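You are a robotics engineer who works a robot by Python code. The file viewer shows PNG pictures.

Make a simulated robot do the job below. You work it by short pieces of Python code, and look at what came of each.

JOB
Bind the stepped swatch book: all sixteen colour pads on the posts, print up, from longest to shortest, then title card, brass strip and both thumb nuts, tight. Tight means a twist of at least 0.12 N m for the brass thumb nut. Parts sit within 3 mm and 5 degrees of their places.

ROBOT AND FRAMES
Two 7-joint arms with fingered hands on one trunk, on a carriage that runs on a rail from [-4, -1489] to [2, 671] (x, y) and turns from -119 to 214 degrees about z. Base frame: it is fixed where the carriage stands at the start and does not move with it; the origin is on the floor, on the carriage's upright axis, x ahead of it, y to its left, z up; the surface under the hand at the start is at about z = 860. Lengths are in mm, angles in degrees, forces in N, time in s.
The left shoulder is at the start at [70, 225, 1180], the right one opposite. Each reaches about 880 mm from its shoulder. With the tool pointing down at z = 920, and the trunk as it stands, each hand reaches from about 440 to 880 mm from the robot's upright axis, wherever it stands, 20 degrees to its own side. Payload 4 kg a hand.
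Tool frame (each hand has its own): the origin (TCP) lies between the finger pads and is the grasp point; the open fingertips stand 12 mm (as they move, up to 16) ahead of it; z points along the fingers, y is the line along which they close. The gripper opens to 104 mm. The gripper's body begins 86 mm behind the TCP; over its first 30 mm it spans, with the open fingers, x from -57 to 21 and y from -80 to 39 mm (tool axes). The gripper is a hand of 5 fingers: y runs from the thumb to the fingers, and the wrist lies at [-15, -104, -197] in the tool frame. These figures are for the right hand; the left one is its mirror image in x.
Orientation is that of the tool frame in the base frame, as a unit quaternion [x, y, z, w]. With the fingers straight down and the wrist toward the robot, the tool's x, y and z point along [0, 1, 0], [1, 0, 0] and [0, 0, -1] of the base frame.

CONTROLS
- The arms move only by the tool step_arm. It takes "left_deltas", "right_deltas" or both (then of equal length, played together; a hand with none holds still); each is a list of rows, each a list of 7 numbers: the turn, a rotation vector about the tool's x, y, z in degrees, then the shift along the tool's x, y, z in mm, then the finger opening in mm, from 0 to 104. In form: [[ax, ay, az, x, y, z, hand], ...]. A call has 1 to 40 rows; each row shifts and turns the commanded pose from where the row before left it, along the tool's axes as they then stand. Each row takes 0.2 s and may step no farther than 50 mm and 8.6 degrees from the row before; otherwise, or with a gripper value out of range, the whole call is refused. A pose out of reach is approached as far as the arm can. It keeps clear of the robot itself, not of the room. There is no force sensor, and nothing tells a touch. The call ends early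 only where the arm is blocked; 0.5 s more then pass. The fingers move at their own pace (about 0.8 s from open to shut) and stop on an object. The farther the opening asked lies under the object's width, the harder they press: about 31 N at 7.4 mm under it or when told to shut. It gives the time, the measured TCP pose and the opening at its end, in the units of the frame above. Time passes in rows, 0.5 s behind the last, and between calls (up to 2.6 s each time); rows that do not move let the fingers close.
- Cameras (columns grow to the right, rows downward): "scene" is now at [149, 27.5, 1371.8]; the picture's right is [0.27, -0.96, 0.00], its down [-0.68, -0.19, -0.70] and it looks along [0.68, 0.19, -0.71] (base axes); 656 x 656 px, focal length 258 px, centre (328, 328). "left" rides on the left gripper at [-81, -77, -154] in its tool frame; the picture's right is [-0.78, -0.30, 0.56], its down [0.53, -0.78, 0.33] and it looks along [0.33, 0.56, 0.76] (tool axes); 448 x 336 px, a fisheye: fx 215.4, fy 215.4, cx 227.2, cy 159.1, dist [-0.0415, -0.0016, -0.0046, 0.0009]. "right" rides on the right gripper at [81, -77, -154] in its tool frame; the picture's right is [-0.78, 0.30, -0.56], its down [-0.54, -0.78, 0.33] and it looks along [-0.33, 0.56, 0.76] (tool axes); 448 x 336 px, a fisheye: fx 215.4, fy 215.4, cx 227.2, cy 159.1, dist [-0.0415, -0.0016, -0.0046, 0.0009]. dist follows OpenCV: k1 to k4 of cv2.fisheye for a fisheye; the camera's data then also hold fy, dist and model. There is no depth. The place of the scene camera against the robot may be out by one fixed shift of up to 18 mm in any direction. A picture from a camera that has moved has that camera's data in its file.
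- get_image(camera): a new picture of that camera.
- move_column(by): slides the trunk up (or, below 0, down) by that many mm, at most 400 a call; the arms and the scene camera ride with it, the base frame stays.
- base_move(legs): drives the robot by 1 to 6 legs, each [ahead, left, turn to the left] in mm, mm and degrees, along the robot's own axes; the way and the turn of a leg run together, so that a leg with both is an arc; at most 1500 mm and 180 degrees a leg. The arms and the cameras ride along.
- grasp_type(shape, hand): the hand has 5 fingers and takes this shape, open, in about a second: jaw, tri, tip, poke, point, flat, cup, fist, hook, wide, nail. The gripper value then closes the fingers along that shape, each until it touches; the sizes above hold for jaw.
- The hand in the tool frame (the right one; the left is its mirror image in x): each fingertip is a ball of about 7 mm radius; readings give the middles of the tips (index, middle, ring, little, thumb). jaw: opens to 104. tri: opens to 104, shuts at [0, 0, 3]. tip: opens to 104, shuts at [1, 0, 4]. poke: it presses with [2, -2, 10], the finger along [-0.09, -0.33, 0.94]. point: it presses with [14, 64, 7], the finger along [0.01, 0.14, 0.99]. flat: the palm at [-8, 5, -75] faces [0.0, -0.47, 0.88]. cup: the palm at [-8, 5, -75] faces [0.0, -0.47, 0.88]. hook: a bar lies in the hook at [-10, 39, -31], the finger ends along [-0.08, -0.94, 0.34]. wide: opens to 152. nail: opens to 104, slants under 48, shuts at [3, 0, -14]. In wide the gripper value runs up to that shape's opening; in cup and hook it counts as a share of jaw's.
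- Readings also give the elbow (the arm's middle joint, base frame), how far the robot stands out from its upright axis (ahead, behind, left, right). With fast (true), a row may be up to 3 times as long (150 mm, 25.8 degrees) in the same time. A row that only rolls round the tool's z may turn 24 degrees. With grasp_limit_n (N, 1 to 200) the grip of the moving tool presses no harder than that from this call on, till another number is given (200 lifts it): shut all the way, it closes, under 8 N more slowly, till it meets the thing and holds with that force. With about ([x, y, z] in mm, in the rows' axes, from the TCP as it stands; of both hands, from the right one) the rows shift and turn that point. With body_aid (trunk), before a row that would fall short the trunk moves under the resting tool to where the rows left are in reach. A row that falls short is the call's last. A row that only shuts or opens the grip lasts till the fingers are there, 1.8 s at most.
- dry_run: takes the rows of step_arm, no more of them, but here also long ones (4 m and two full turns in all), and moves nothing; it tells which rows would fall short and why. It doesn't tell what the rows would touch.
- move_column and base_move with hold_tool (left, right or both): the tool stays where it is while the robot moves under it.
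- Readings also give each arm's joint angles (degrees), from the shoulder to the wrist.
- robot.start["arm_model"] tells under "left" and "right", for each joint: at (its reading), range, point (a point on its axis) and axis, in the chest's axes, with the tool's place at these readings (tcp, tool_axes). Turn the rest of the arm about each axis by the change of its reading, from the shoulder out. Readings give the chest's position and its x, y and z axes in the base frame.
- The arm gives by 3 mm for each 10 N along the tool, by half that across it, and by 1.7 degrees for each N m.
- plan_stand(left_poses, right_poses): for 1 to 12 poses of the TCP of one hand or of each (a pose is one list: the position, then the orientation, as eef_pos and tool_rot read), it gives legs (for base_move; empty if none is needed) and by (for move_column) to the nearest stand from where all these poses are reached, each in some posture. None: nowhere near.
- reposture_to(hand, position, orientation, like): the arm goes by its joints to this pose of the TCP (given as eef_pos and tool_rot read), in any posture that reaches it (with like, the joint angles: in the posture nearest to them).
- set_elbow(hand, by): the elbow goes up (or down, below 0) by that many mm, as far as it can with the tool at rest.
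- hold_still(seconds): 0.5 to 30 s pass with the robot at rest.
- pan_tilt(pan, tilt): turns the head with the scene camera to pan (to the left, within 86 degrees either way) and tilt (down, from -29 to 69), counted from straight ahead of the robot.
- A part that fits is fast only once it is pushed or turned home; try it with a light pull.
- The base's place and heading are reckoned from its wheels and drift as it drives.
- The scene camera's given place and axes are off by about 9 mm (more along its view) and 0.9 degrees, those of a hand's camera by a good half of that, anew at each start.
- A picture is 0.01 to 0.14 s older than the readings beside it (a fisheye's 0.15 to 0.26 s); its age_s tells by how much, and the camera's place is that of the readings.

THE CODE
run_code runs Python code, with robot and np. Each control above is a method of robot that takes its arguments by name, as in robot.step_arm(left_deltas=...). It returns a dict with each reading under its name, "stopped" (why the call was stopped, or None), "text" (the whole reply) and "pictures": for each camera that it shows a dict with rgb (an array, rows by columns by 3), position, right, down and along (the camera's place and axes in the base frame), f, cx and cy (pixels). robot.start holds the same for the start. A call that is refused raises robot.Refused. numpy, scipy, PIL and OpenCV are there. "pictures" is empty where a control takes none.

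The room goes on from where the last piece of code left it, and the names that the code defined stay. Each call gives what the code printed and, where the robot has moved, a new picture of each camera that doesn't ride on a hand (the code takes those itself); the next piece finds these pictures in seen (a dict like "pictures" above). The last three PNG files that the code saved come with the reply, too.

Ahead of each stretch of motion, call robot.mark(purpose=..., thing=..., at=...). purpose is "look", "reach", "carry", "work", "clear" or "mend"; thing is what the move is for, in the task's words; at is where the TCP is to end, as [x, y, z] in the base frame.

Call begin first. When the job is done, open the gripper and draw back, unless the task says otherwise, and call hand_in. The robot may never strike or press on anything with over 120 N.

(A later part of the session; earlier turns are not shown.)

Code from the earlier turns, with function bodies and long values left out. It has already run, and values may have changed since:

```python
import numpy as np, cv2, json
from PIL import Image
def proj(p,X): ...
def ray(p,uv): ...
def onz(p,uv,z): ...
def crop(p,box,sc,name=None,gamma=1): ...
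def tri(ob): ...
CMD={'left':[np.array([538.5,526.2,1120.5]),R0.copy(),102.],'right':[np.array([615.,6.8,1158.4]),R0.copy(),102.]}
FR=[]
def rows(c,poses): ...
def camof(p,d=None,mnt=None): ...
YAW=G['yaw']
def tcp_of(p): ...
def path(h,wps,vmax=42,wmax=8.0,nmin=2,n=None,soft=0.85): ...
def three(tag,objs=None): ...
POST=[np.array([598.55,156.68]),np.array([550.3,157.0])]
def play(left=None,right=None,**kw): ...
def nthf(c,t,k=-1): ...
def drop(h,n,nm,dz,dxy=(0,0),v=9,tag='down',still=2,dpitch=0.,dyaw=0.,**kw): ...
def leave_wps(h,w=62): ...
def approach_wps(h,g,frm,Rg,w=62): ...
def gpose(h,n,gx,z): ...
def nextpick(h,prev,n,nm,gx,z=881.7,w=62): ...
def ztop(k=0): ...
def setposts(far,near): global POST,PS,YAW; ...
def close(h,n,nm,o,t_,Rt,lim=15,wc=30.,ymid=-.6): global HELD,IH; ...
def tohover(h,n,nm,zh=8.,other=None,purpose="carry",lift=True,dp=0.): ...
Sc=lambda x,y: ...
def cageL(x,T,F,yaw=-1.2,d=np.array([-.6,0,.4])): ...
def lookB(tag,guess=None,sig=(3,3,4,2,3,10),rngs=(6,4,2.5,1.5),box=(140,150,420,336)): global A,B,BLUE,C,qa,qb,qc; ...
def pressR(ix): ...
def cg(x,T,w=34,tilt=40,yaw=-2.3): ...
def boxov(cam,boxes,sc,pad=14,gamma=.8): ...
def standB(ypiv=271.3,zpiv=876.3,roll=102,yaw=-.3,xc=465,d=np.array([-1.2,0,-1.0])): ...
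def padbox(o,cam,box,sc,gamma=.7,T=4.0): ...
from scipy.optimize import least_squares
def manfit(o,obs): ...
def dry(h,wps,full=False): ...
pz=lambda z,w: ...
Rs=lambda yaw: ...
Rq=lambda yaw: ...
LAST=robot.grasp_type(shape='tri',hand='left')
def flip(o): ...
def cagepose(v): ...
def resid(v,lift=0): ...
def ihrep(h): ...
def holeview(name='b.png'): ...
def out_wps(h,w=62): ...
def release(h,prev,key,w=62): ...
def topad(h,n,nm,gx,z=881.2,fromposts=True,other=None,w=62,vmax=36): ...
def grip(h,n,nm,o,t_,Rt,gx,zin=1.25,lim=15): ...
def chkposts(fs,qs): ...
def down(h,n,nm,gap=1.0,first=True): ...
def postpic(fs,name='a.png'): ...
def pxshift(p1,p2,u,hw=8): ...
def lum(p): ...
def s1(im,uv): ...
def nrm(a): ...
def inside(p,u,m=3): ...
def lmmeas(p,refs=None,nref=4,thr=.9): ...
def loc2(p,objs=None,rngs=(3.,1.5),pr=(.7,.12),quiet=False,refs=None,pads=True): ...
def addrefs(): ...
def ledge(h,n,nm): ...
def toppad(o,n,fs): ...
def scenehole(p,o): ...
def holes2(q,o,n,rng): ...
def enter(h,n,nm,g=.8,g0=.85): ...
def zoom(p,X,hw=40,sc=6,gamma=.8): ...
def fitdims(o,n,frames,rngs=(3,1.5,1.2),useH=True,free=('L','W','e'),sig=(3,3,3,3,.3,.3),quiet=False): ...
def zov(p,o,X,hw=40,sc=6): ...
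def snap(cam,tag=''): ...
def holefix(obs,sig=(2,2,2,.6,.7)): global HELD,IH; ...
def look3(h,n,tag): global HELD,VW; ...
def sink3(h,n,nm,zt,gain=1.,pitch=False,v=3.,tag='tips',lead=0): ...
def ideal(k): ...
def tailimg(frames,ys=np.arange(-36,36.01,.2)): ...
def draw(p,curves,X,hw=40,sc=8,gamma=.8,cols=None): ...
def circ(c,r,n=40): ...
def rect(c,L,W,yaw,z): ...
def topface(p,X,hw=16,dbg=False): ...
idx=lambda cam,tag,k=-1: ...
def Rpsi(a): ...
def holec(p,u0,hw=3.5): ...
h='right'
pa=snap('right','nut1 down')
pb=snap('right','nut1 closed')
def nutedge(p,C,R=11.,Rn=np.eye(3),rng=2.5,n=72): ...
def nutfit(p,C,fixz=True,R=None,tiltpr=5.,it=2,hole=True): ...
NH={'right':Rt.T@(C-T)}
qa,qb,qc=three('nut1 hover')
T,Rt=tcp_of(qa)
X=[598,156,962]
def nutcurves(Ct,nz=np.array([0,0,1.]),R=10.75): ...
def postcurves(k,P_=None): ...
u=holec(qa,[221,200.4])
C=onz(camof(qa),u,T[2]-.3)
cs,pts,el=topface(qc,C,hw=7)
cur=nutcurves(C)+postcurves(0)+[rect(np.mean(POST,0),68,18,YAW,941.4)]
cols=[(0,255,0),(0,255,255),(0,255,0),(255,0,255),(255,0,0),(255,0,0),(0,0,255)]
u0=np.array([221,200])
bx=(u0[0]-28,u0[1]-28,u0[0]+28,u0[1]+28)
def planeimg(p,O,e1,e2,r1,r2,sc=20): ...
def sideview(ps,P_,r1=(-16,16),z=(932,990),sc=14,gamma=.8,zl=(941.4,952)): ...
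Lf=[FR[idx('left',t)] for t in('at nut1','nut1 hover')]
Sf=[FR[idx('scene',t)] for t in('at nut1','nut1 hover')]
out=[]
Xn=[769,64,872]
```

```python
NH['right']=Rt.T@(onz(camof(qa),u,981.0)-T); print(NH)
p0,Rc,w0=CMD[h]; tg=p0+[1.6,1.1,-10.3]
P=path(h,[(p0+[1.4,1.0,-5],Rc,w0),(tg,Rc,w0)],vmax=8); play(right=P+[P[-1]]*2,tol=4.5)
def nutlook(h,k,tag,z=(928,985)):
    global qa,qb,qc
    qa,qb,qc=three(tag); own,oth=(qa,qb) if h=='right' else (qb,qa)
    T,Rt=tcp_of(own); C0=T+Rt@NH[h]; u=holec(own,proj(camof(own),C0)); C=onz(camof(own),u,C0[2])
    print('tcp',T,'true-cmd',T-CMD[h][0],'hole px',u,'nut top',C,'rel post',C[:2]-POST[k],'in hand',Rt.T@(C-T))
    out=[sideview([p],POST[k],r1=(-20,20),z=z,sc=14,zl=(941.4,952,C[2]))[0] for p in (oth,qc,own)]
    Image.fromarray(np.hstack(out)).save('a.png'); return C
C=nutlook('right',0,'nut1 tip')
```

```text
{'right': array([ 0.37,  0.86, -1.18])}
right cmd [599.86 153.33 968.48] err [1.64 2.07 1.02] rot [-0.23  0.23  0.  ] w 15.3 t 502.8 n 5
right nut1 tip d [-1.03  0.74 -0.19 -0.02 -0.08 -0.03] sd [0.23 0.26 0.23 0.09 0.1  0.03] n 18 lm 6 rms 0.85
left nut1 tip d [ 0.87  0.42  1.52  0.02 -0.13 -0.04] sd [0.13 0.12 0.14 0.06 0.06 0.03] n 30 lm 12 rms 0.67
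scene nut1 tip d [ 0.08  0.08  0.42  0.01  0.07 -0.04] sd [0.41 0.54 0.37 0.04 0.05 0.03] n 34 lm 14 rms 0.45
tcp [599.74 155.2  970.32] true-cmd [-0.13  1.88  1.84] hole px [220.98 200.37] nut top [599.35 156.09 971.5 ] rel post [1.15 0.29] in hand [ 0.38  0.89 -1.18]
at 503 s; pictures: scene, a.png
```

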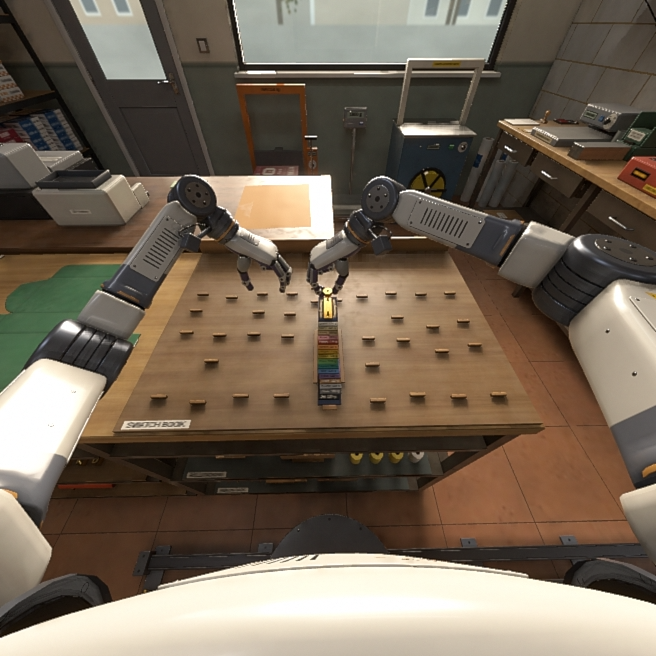

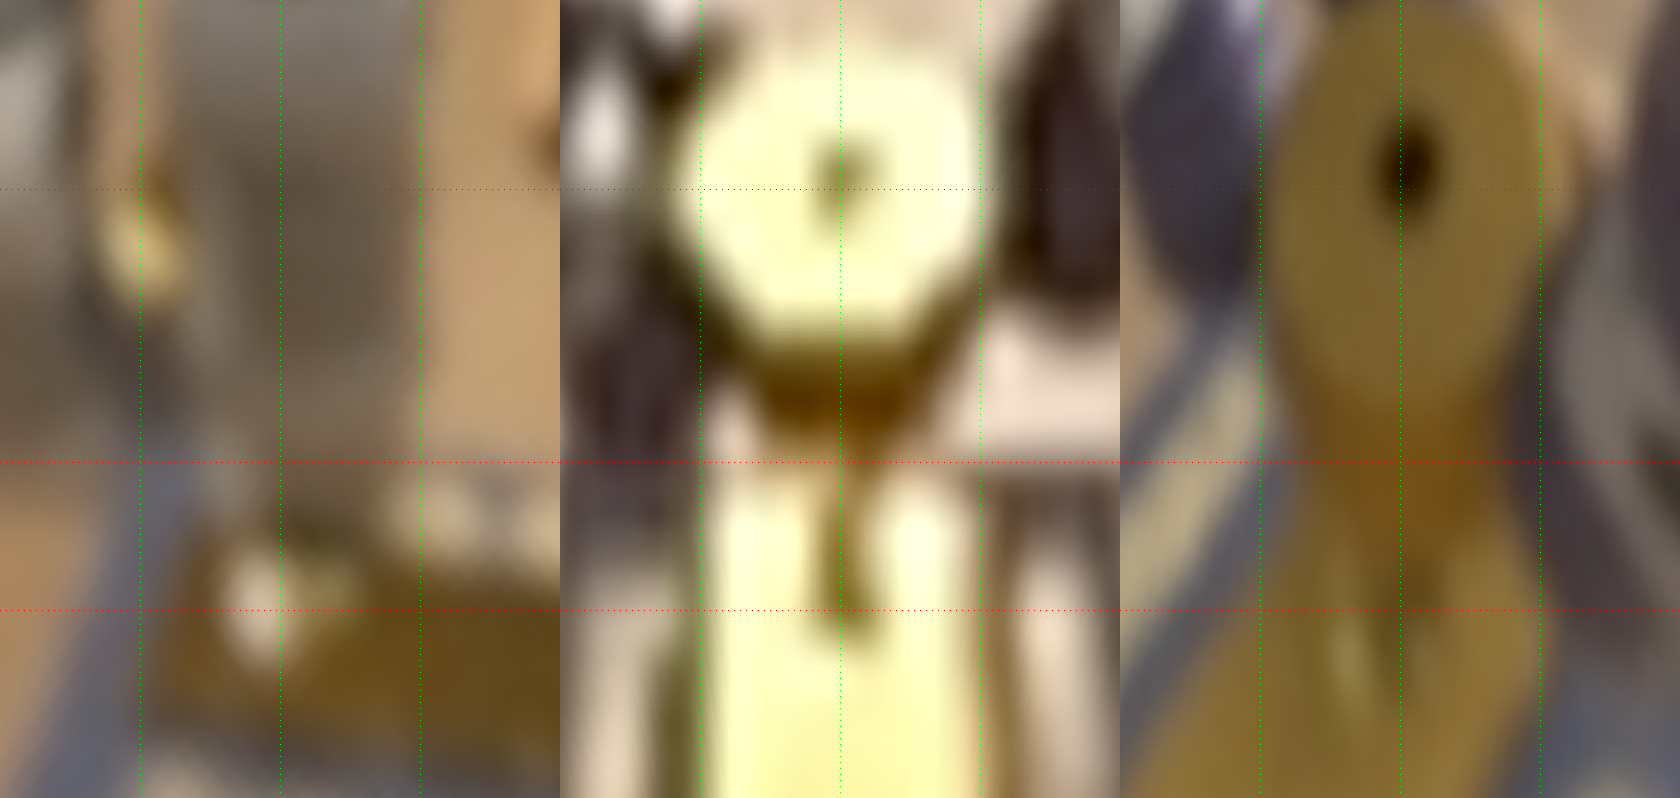

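```python
p0,Rc,w0=CMD[h]; tg=p0+[-1.0,-0.1,-5.5]
P=[[p0+[-1.0,-.1,-1.],Rc,w0],[p0+[-1.0,-.1,-2.5],Rc,w0],[p0+[-1.0,-.1,-4.],Rc,w0],[tg,Rc,w0]]; play(right=P+[P[-1]]*2,tol=4.5)
C=nutlook('right',0,'nut1 on')
```

```text
right cmd [598.86 153.23 962.98] err [0.94 2.27 2.02] rot [-0.23  0.23  0.  ] w 15.5 t 504.6 n 6
right nut1 on d [-0.26  0.94  0.66 -0.13 -0.1   0.06] sd [0.21 0.21 0.18 0.07 0.1  0.03] n 20 lm 7 rms 0.73
left nut1 on d [ 0.64  0.38  1.79 -0.01 -0.15 -0.03] sd [0.13 0.13 0.14 0.06 0.06 0.02] n 30 lm 12 rms 0.81
scene nut1 on d [-0.05 -0.11  0.25  0.03  0.05 -0.03] sd [0.41 0.57 0.38 0.04 0.05 0.03] n 34 lm 14 rms 0.56
tcp [599.64 154.93 965.09] true-cmd [0.78 1.7  2.11] hole px [221.65 200.27] nut top [599.82 156.22 966.27] rel post [1.62 0.42] in hand [-0.18  1.28 -1.19]
at 505 s; pictures: scene, a.png
```

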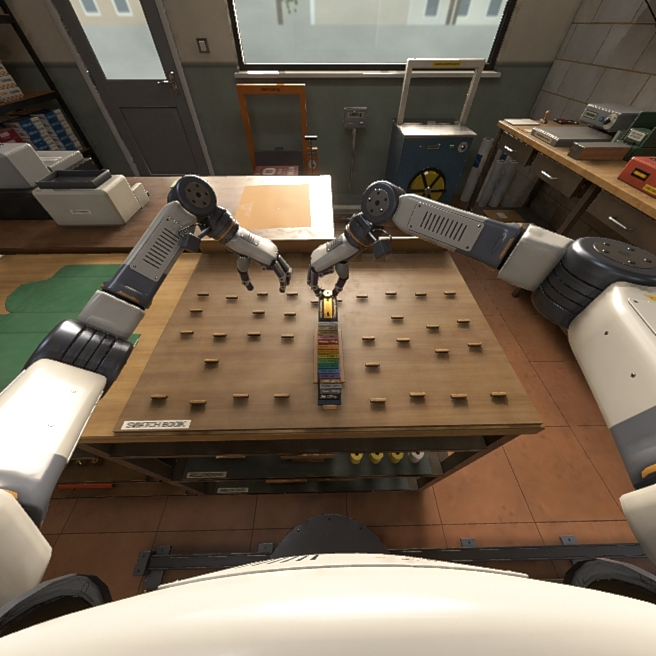

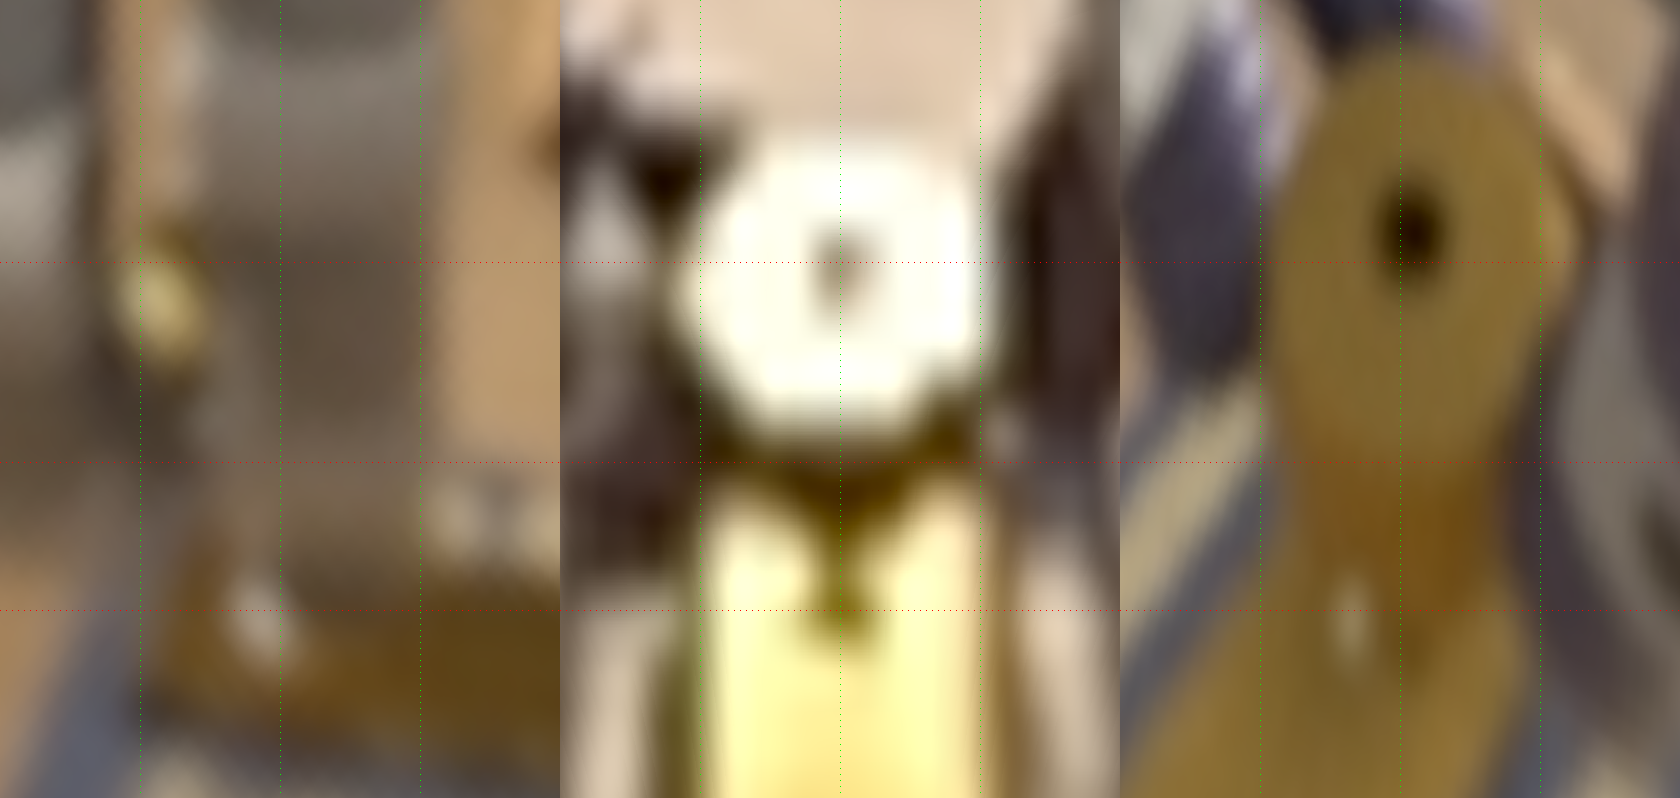

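```python
def ortho(p,z,xr=(525,625),yr=(126,186),sc=8,gamma=.75):
    im,a,b=planeimg(p,[0,0,z],[1,0,0],[0,1,0],xr,yr,sc); im=(255*(np.clip(im,0,255)/255)**gamma).astype(np.uint8).copy()
    f=lambda X:np.round(np.c_[(X[:,0]-xr[0])*sc,(yr[1]-X[:,1])*sc]*16).astype(np.int32)
    for c in [circ([*P_,0],3) for P_ in POST]+[rect(np.mean(POST,0),68,18,YAW,0)]: cv2.polylines(im,[f(c)],False,(0,255,0),1,cv2.LINE_AA,4)
    return im
fr=[FR[idx('right',t)] for t in('strip released','nut1 hover','nut1 tip','nut1 on')]
ims=[ortho(p,941.4) for p in fr]
Image.fromarray(np.vstack([np.hstack(ims[:2]),np.hstack(ims[2:])])).save('a.png')
def oshift(p1,p2,z,xr,yr,sc=4):
    A=planeimg(p1,[0,0,z],[1,0,0],[0,1,0],xr,yr,sc)[0]; A=(A-A.mean((0,1)))/A.std()
    def f(s):
        B=planeimg(p2,[s[0],s[1],z],[1,0,0],[0,1,0],xr,yr,sc)[0]; return ((B-B.mean((0,1)))/B.std()-A).ravel()
    o=least_squares(f,[0,0],diff_step=None,x_scale=1,jac=lambda s:np.stack([(f(s+e)-f(s-e))/.6 for e in .3*np.eye(2)],1)); return o.x,np.sqrt(np.mean(o.fun**2))
for p in fr[1:]: print(p['tag'],oshift(fr[0],p,939.,(528,572),(134,178)),oshift(fr[0],p,941.4,(536,566),(144,170)))
u0=np.array([221,200]); bx=(u0[0]-24,u0[1]-24,u0[0]+24,u0[1]+24)
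Image.fromarray(np.hstack([crop(p_,bx,12,gamma=.65) for p_ in fr[1:]])).save('b.png')
```

```text
nut1 hover (array([-0.21, -0.21]), np.float32(0.3447583)) (array([-0.37,  0.17]), np.float32(0.31438893))
nut1 tip (array([-0.33,  0.04]), np.float32(0.5151462)) (array([-0.55,  0.43]), np.float32(0.44714192))
nut1 on (array([0.49, 0.3 ]), np.float32(0.5770636)) (array([0.24, 0.67]), np.float32(0.496568))
at 505 s; pictures: a.png, b.png
```

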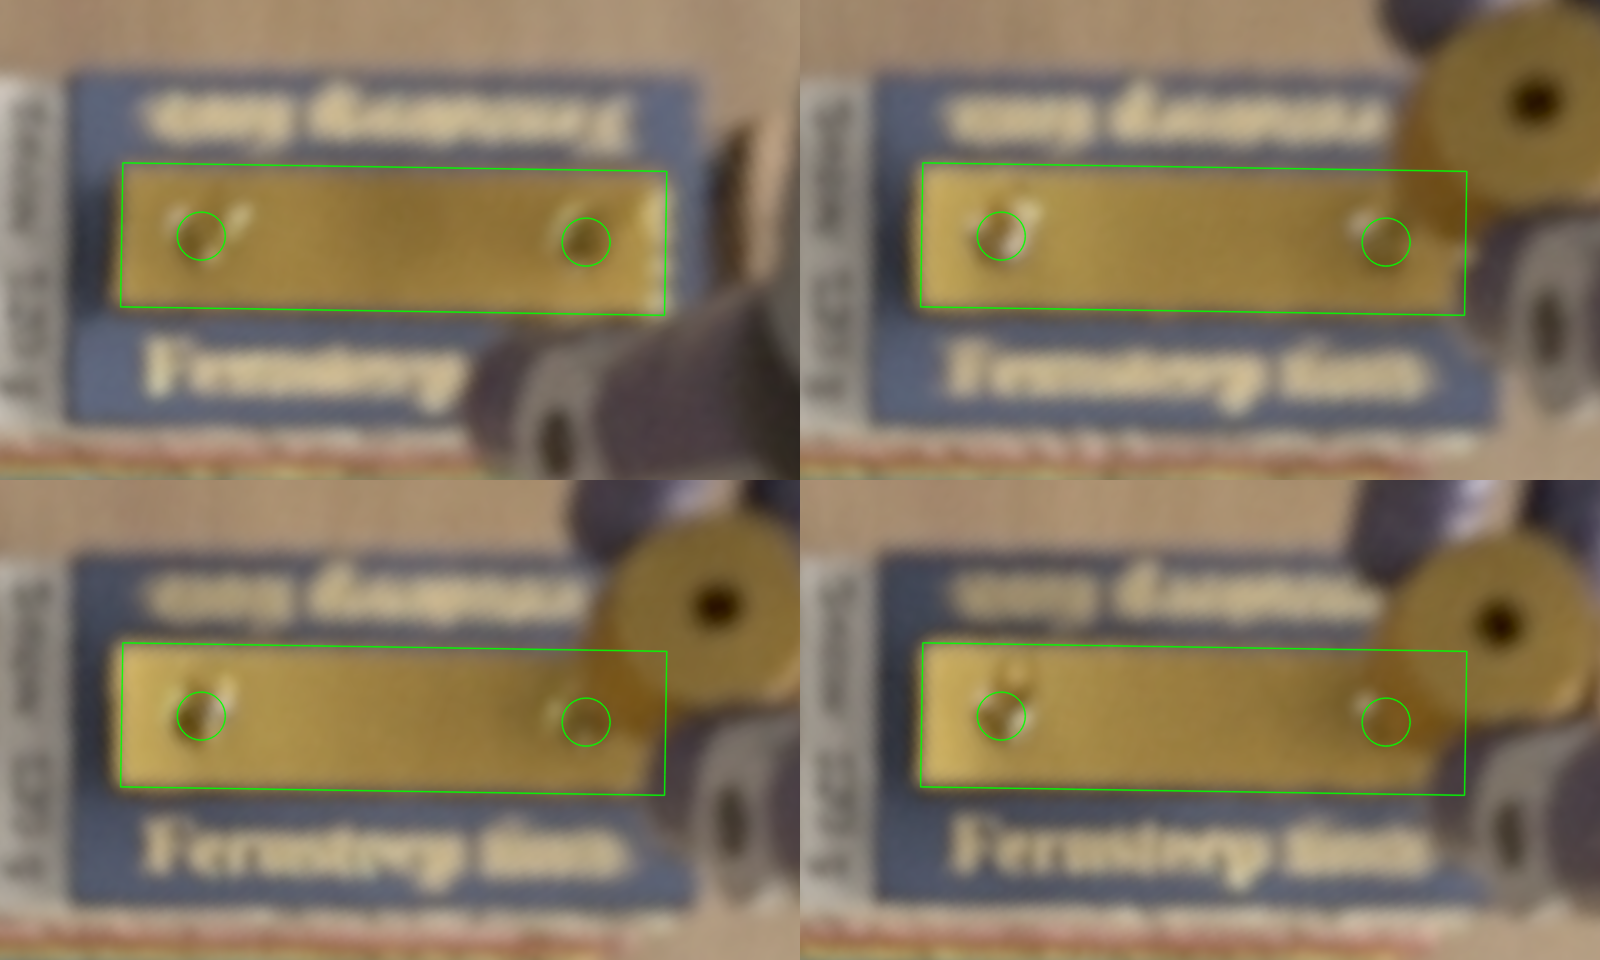

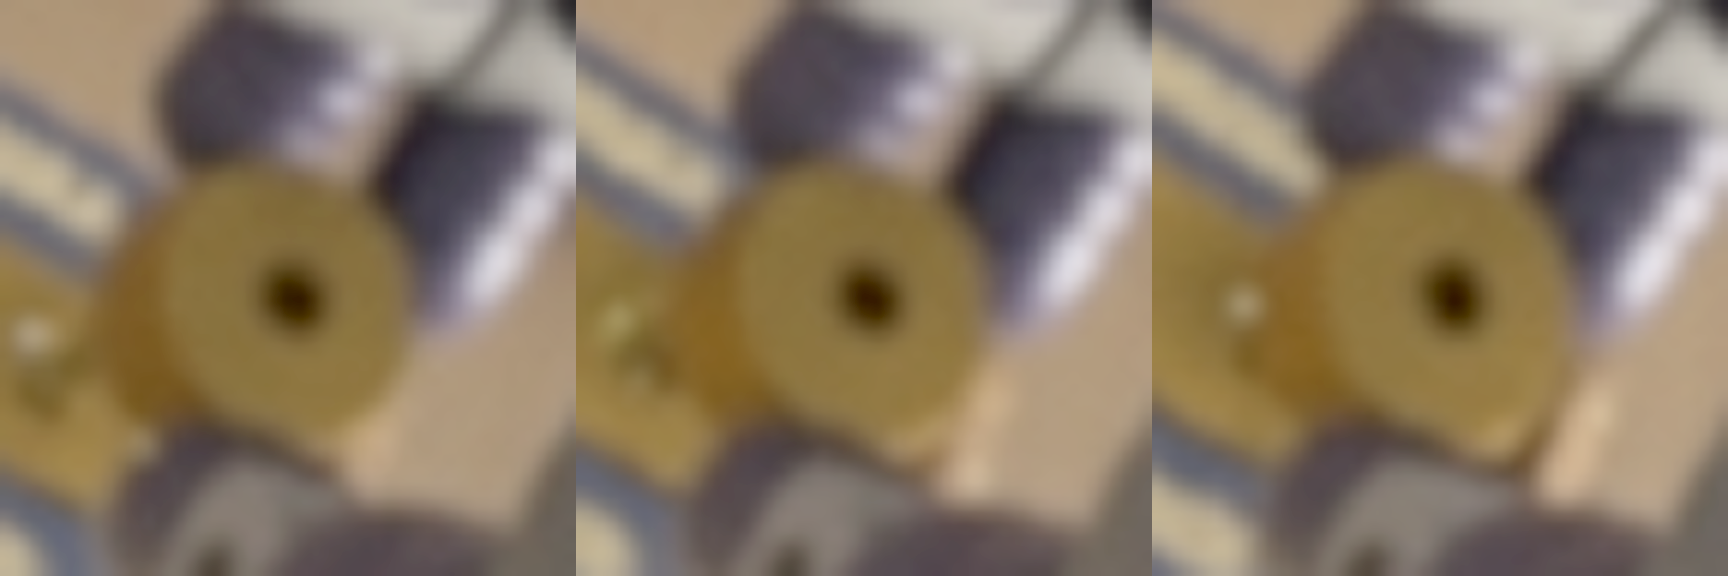

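```python
p0,Rc,w0=CMD[h]; tg=p0+[-1.2,0,0]
play(right=[[tg,Rc,w0]]*3,tol=4.5)
C=nutlook('right',0,'nut1 on2')
REFB=fr[0]
def bookshift(p): 
    a=oshift(REFB,p,939.,(528,572),(134,178))[0]; b=oshift(REFB,p,941.4,(536,566),(144,170))[0]; return (a+b)/2
s=bookshift(qa); print('book shift',s,'nut rel post',C[:2]-POST[0]-s)
Image.fromarray(np.hstack([crop(p_,bx,12,gamma=.65) for p_ in fr[2:]+[qa]])).save('b.png')
```

```text
right cmd [597.66 153.23 962.98] err [0.84 1.27 0.72] rot [-0.11  0.23  0.  ] w 13.9 t 505.4 n 3
right nut1 on2 d [ 0.1   0.05 -1.3  -0.01  0.09  0.04] sd [0.21 0.21 0.18 0.07 0.1  0.03] n 22 lm 8 rms 0.89
left nut1 on2 d [ 0.95  0.46  1.46  0.02 -0.12 -0.06] sd [0.13 0.13 0.14 0.06 0.06 0.03] n 30 lm 12 rms 0.59
scene nut1 on2 d [ 0.07  0.02  0.22  0.02  0.05 -0.04] sd [0.41 0.55 0.38 0.04 0.05 0.03] n 34 lm 14 rms 0.56
tcp [598.33 154.38 964.03] true-cmd [0.66 1.16 1.05] hole px [221.06 200.49] nut top [598.04 155.21 965.21] rel post [-0.16 -0.59] in hand [ 0.28  0.82 -1.18]
book shift [ 0.1  -0.04] nut rel post [-0.26 -0.55]
at 505 s; pictures: scene, a.png, b.png
```

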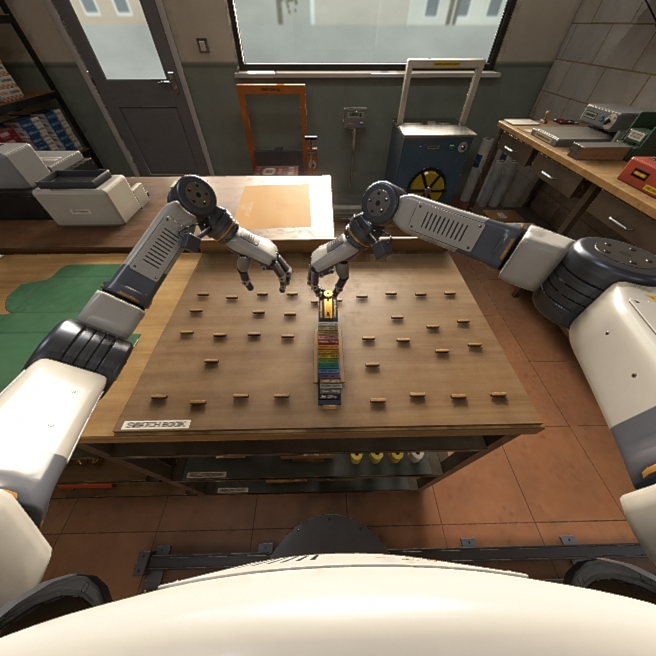

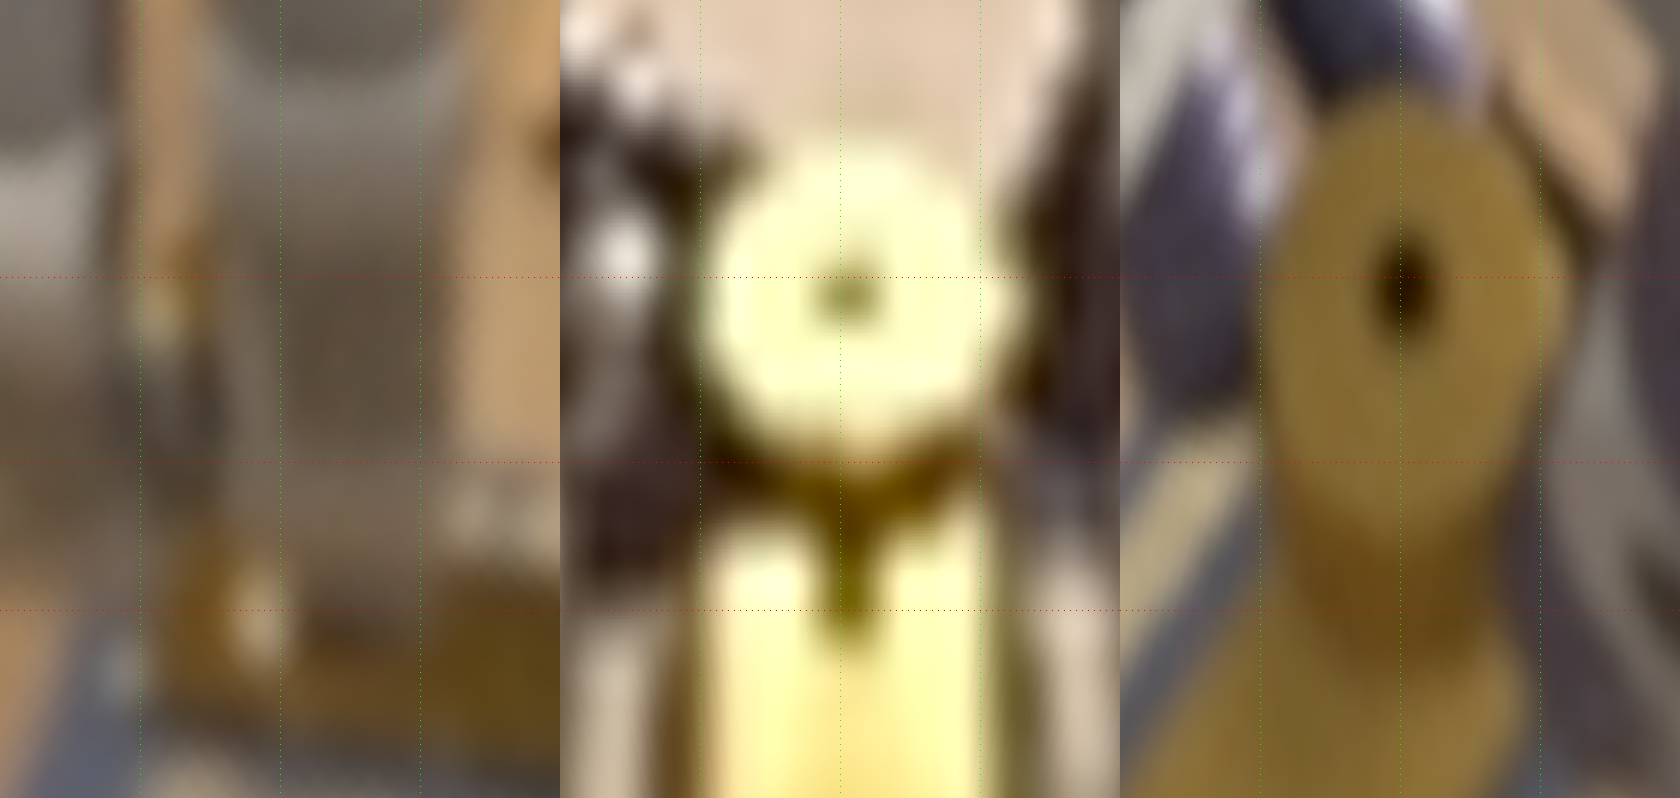

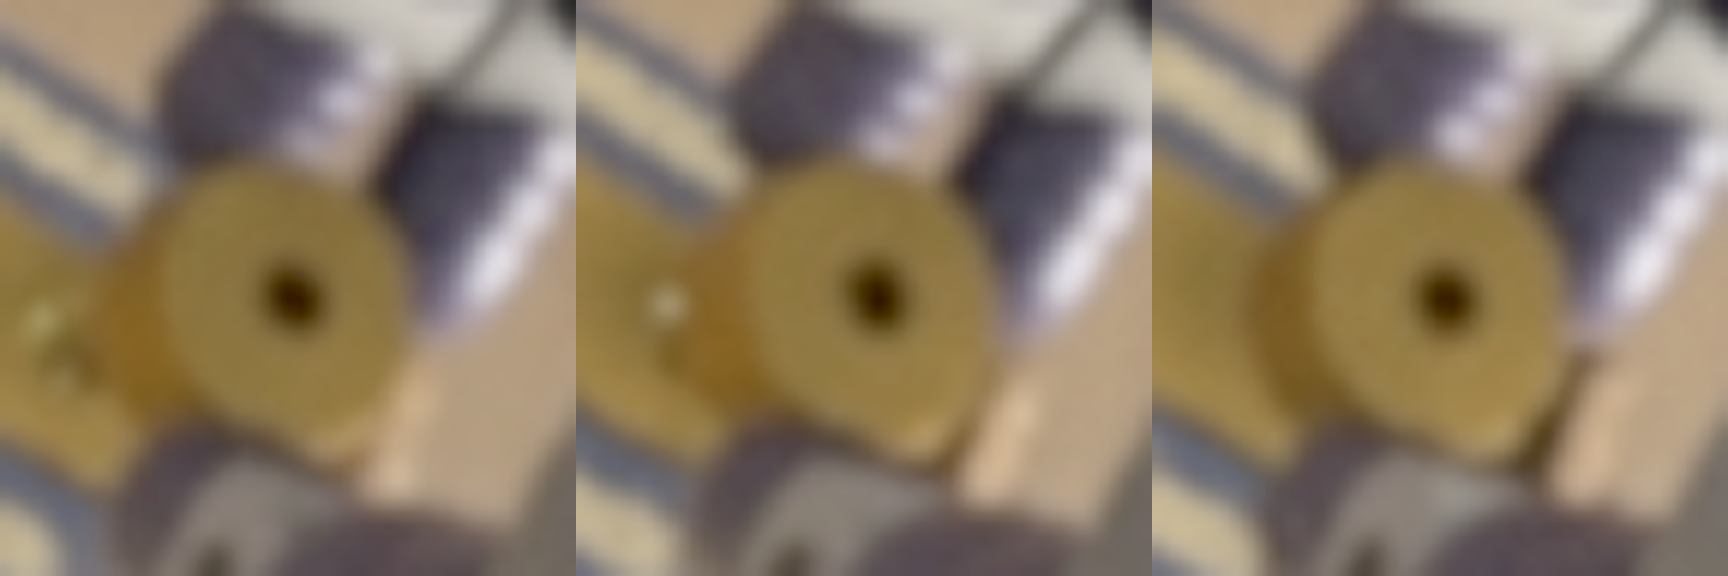

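```python
AX={'right':np.array([597.4,154.3])}; CORR={'right':{90:np.zeros(2)}}
def spose(h,psi,z,w):
    ks=sorted(CORR[h]); c=np.array([np.interp(psi,ks,[CORR[h][k][i] for k in ks]) for i in(0,1)]); Rm=Rpsi(psi)
    return [np.r_[AX[h]+c-(Rm@NH[h])[:2],z],Rm,float(w)]
def stroke(h,a,b,z0,z1,w,step=9.):
    n=max(2,int(np.ceil(abs(b-a)/step*1.12))+1); t=np.arange(1,n+1)/n
    r=min(.45,2.2/n); v=np.minimum(1,np.minimum((t-.5/n)/r,(1-t+.5/n)/r)); s=np.cumsum(v)/v.sum()
    return [spose(h,a+(b-a)*k,z0+(z1-z0)*k,w) for k in s]
robot.mark(purpose="work",thing="thumb nut",at=[597.5,154,958])
P=stroke(h,90,45,963,961,5.,7.5); print(np.round(np.array(rows(CMD[h],P)),2))
play(right=P+[P[-1]]*2,tol=4.5)
C=nutlook('right',0,'nut1 t45')
s=bookshift(qa); print('book shift',s,'nut rel post',C[:2]-POST[0]-s, LAST['right_fingertips'])
Image.fromarray(np.hstack([crop(p_,(170,150,270,250),6,gamma=.65) for p_ in [FR[idx('right','nut1 on2')],qa]]+[zoom(qb,[598,156,955],25,12)[0]])).save('b.png')
```

```text
[[ 0.    0.    1.76 -0.08  0.21  0.06  5.  ]
 [ 0.    0.    5.27  0.08 -0.03  0.23  5.  ]
 [ 0.    0.    7.73  0.12 -0.04  0.34  5.  ]
 [ 0.    0.    7.73  0.12 -0.04  0.34  5.  ]
 [ 0.    0.    7.73  0.12 -0.04  0.34  5.  ]
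 [ 0.    0.    7.73  0.12 -0.04  0.34  5.  ]
 [ 0.    0.    5.27  0.08 -0.03  0.23  5.  ]
 [ 0.    0.    1.76  0.03 -0.01  0.08  5.  ]]
right cmd [597.06 153.43 961.  ] err [1.24 1.47 2.3 ] rot [ 0.42 -0.18 -0.28] w 14.8 t 507.5 n 10
right nut1 t45 d [ 1.99  0.04  0.01 -0.06 -0.04 -0.17] sd [0.41 0.44 0.76 0.14 0.17 0.08] n 14 lm 4 rms 0.87
left nut1 t45 d [ 1.03  0.29  1.7   0.11 -0.07 -0.02] sd [0.14 0.16 0.15 0.08 0.07 0.03] n 26 lm 10 rms 0.59
scene nut1 t45 d [ 0.17  0.03  0.28  0.02  0.06 -0.04] sd [0.42 0.56 0.39 0.04 0.05 0.03] n 34 lm 14 rms 0.55
tcp [597.69 155.22 964.37] true-cmd [0.64 1.79 3.37] hole px [220.91 200.33] nut top [597.99 156.17 965.56] rel post [-0.21  0.37] in hand [ 0.46  0.88 -1.18]
book shift [-0.18 -0.78] nut rel post [-0.03  1.15] [[7.7, 15.6, 3.9], [-9.0, 13.3, 3.8], [-24.7, -3.5, -65.5], [-37.3, -6.2, -70.8], [0.2, -14.8, 2.5]]
at 508 s; pictures: scene, a.png, b.png
```

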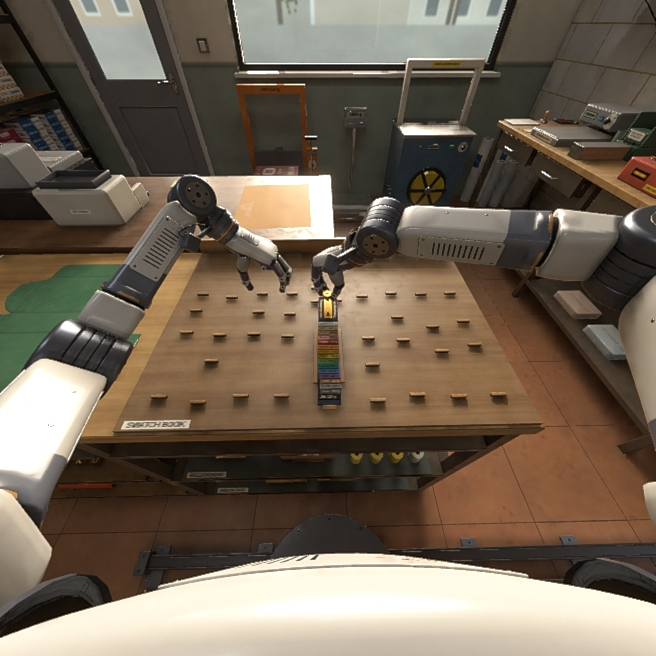

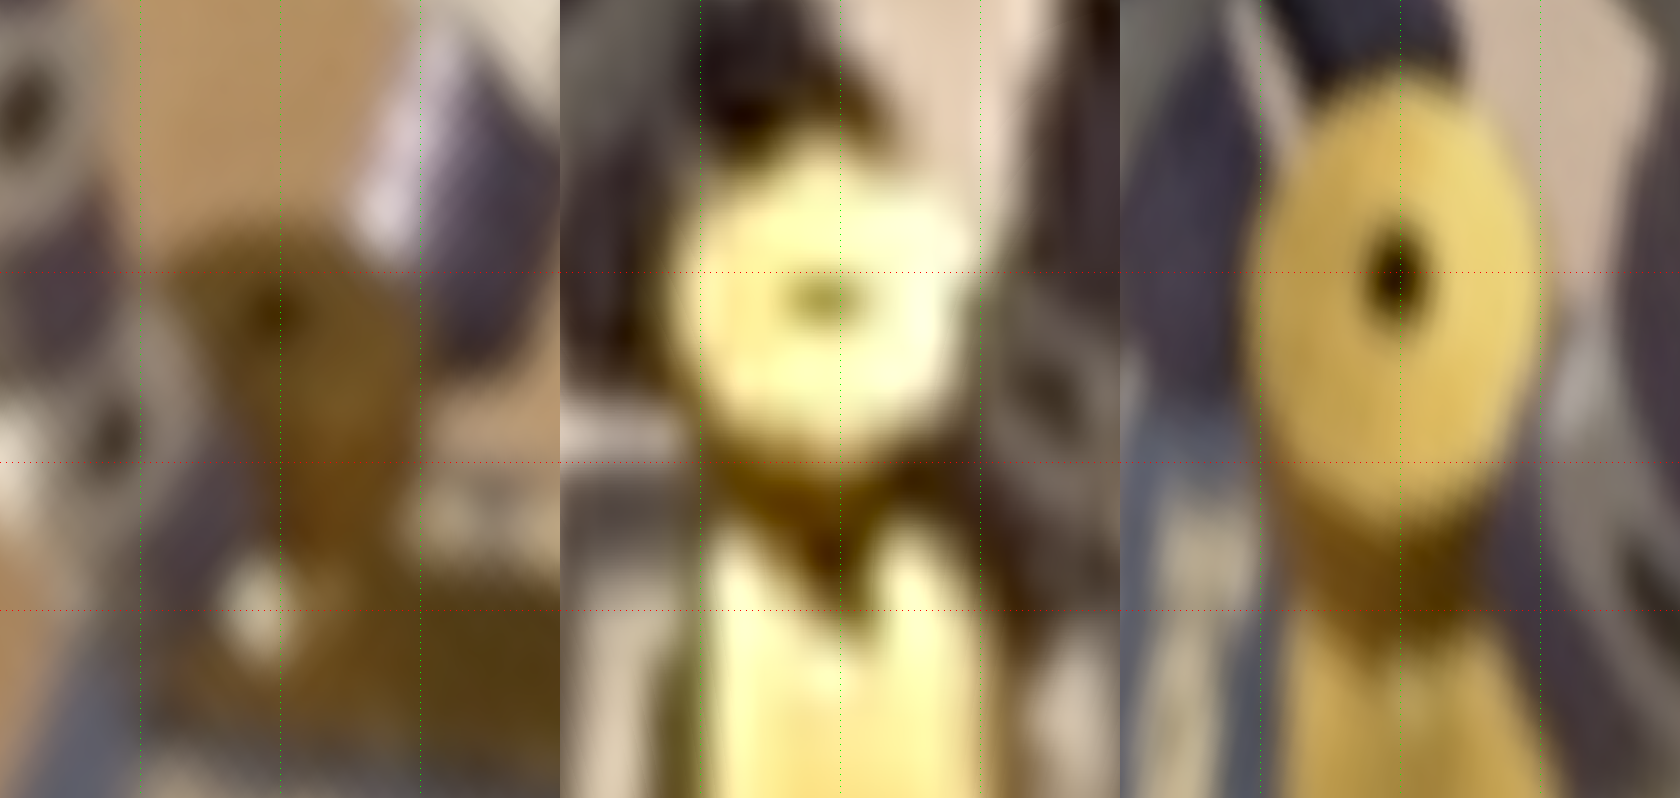

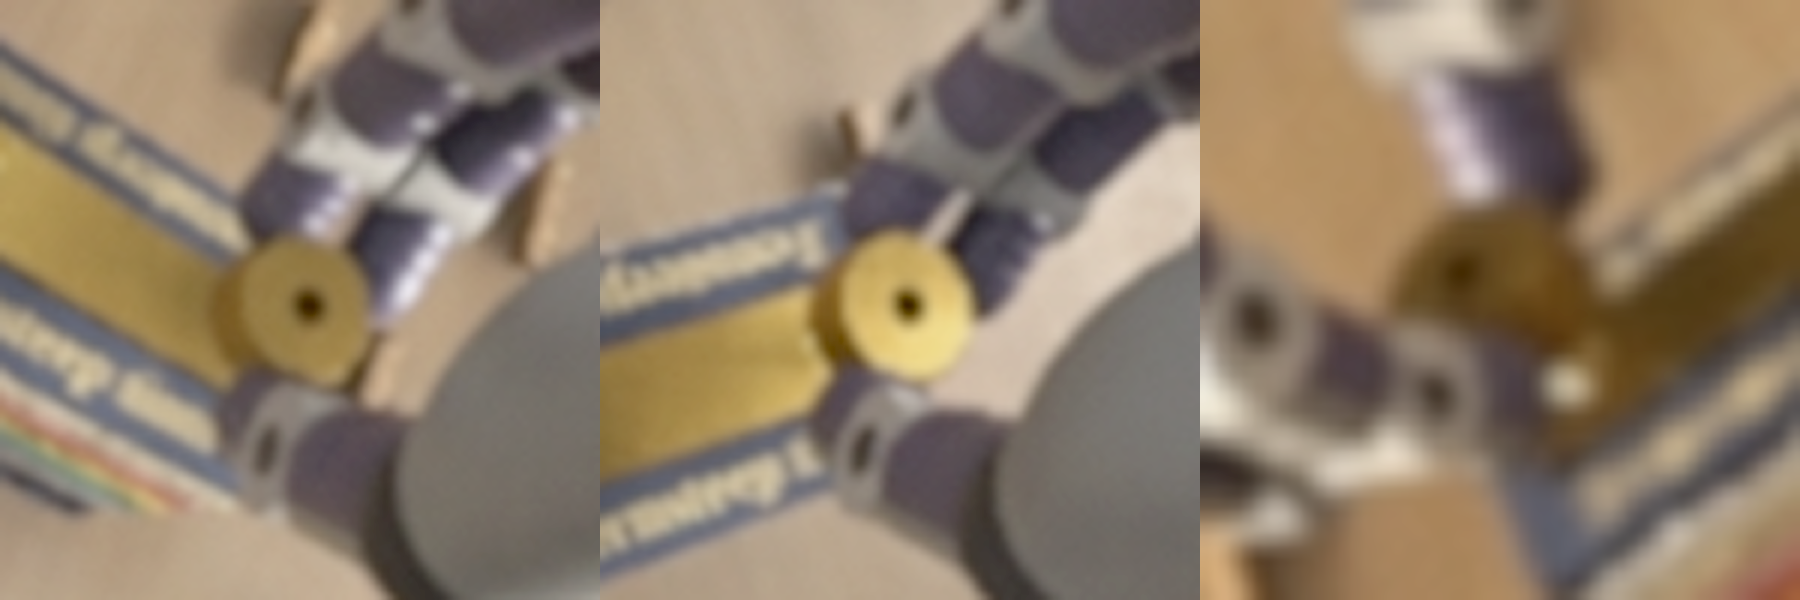

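```python
def nutz(k,z0,ps):
    o=[]
    for p in ps:
        u=holec(p,proj(camof(p),np.r_[POST[k],z0]),2.0 if p['cam']=='scene' else 2.6); o.append((camof(p),u))
        q=camof(p); d=ray(q,u); v=np.r_[POST[k],0]-q['position']; t=(v[:2]@d[:2])/(d[:2]@d[:2]); X_=q['position']+t*d; print('  ',p['cam'],'px',u,'closest to post axis',X_[:2]-POST[k],'z',round(X_[2],2))
    if len(o)>1: print('  tri',tri(o))
nutz(0,963.3,[qb,qc,qa])
CORR['right'][45]=np.array([0,-.5]); CORR['right'][0]=np.array([0,-.5])
P=stroke(h,45,0,961,959,5.,7.5)
play(right=P+[P[-1]]*2,tol=5.5)
C=nutlook('right',0,'nut1 t0')
nutz(0,962,[qb,qa])
Image.fromarray(np.hstack([crop(p_,(170,150,270,250),6,gamma=.65) for p_ in [qa]]+[zoom(qb,[598,156,955],25,12)[0],zoom(qc,[598,156,955],25,12)[0]])).save('b.png')
```

```text
left px [212.31  84.37] closest to post axis [0.51 0.11] z 962.31
   scene px [326.77 293.01] closest to post axis [0.02 1.02] z 963.56
   right px [220.91 200.35] closest to post axis [0.01 0.35] z 965.23
  tri (array([598.99, 156.5 , 963.04]), [array([-0.4,  0.1]), array([ 0.1, -0.1]), array([-0.8, -0.2])])
right cmd [596.54 153.43 959.  ] err [0.46 2.47 1.4 ] rot [-0.08 -0.08 -0.16] w 15.0 t 509.6 n 10
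right nut1 t0 d [ 0.57  0.49 -0.75  0.12 -0.07 -0.08] sd [0.3  0.42 0.37 0.16 0.19 0.05] n 12 lm 3 rms 0.53
left nut1 t0 d [ 0.82  0.36  1.72  0.07 -0.14 -0.02] sd [0.13 0.13 0.14 0.06 0.06 0.03] n 30 lm 12 rms 0.73
scene nut1 t0 d [-0.02  0.32  0.14 -0.01  0.02 -0.05] sd [0.34 0.46 0.31 0.03 0.04 0.02] n 48 lm 21 rms 0.51
tcp [597.63 155.58 959.99] true-cmd [1.08 2.15 0.99] hole px [220.92 200.37] nut top [598.48 156.02 961.18] rel post [0.28 0.22] in hand [ 0.44  0.86 -1.18]
   left px [213.11  85.02] closest to post axis [0.21 0.05] z 960.7
   right px [220.97 200.38] closest to post axis [0.24 0.22] z 961.29
  tri (array([598.54, 155.81, 960.76]), [array([-0.1,  0. ]), array([-0.1,  0.1])])
at 510 s; pictures: scene, a.png, b.png
```

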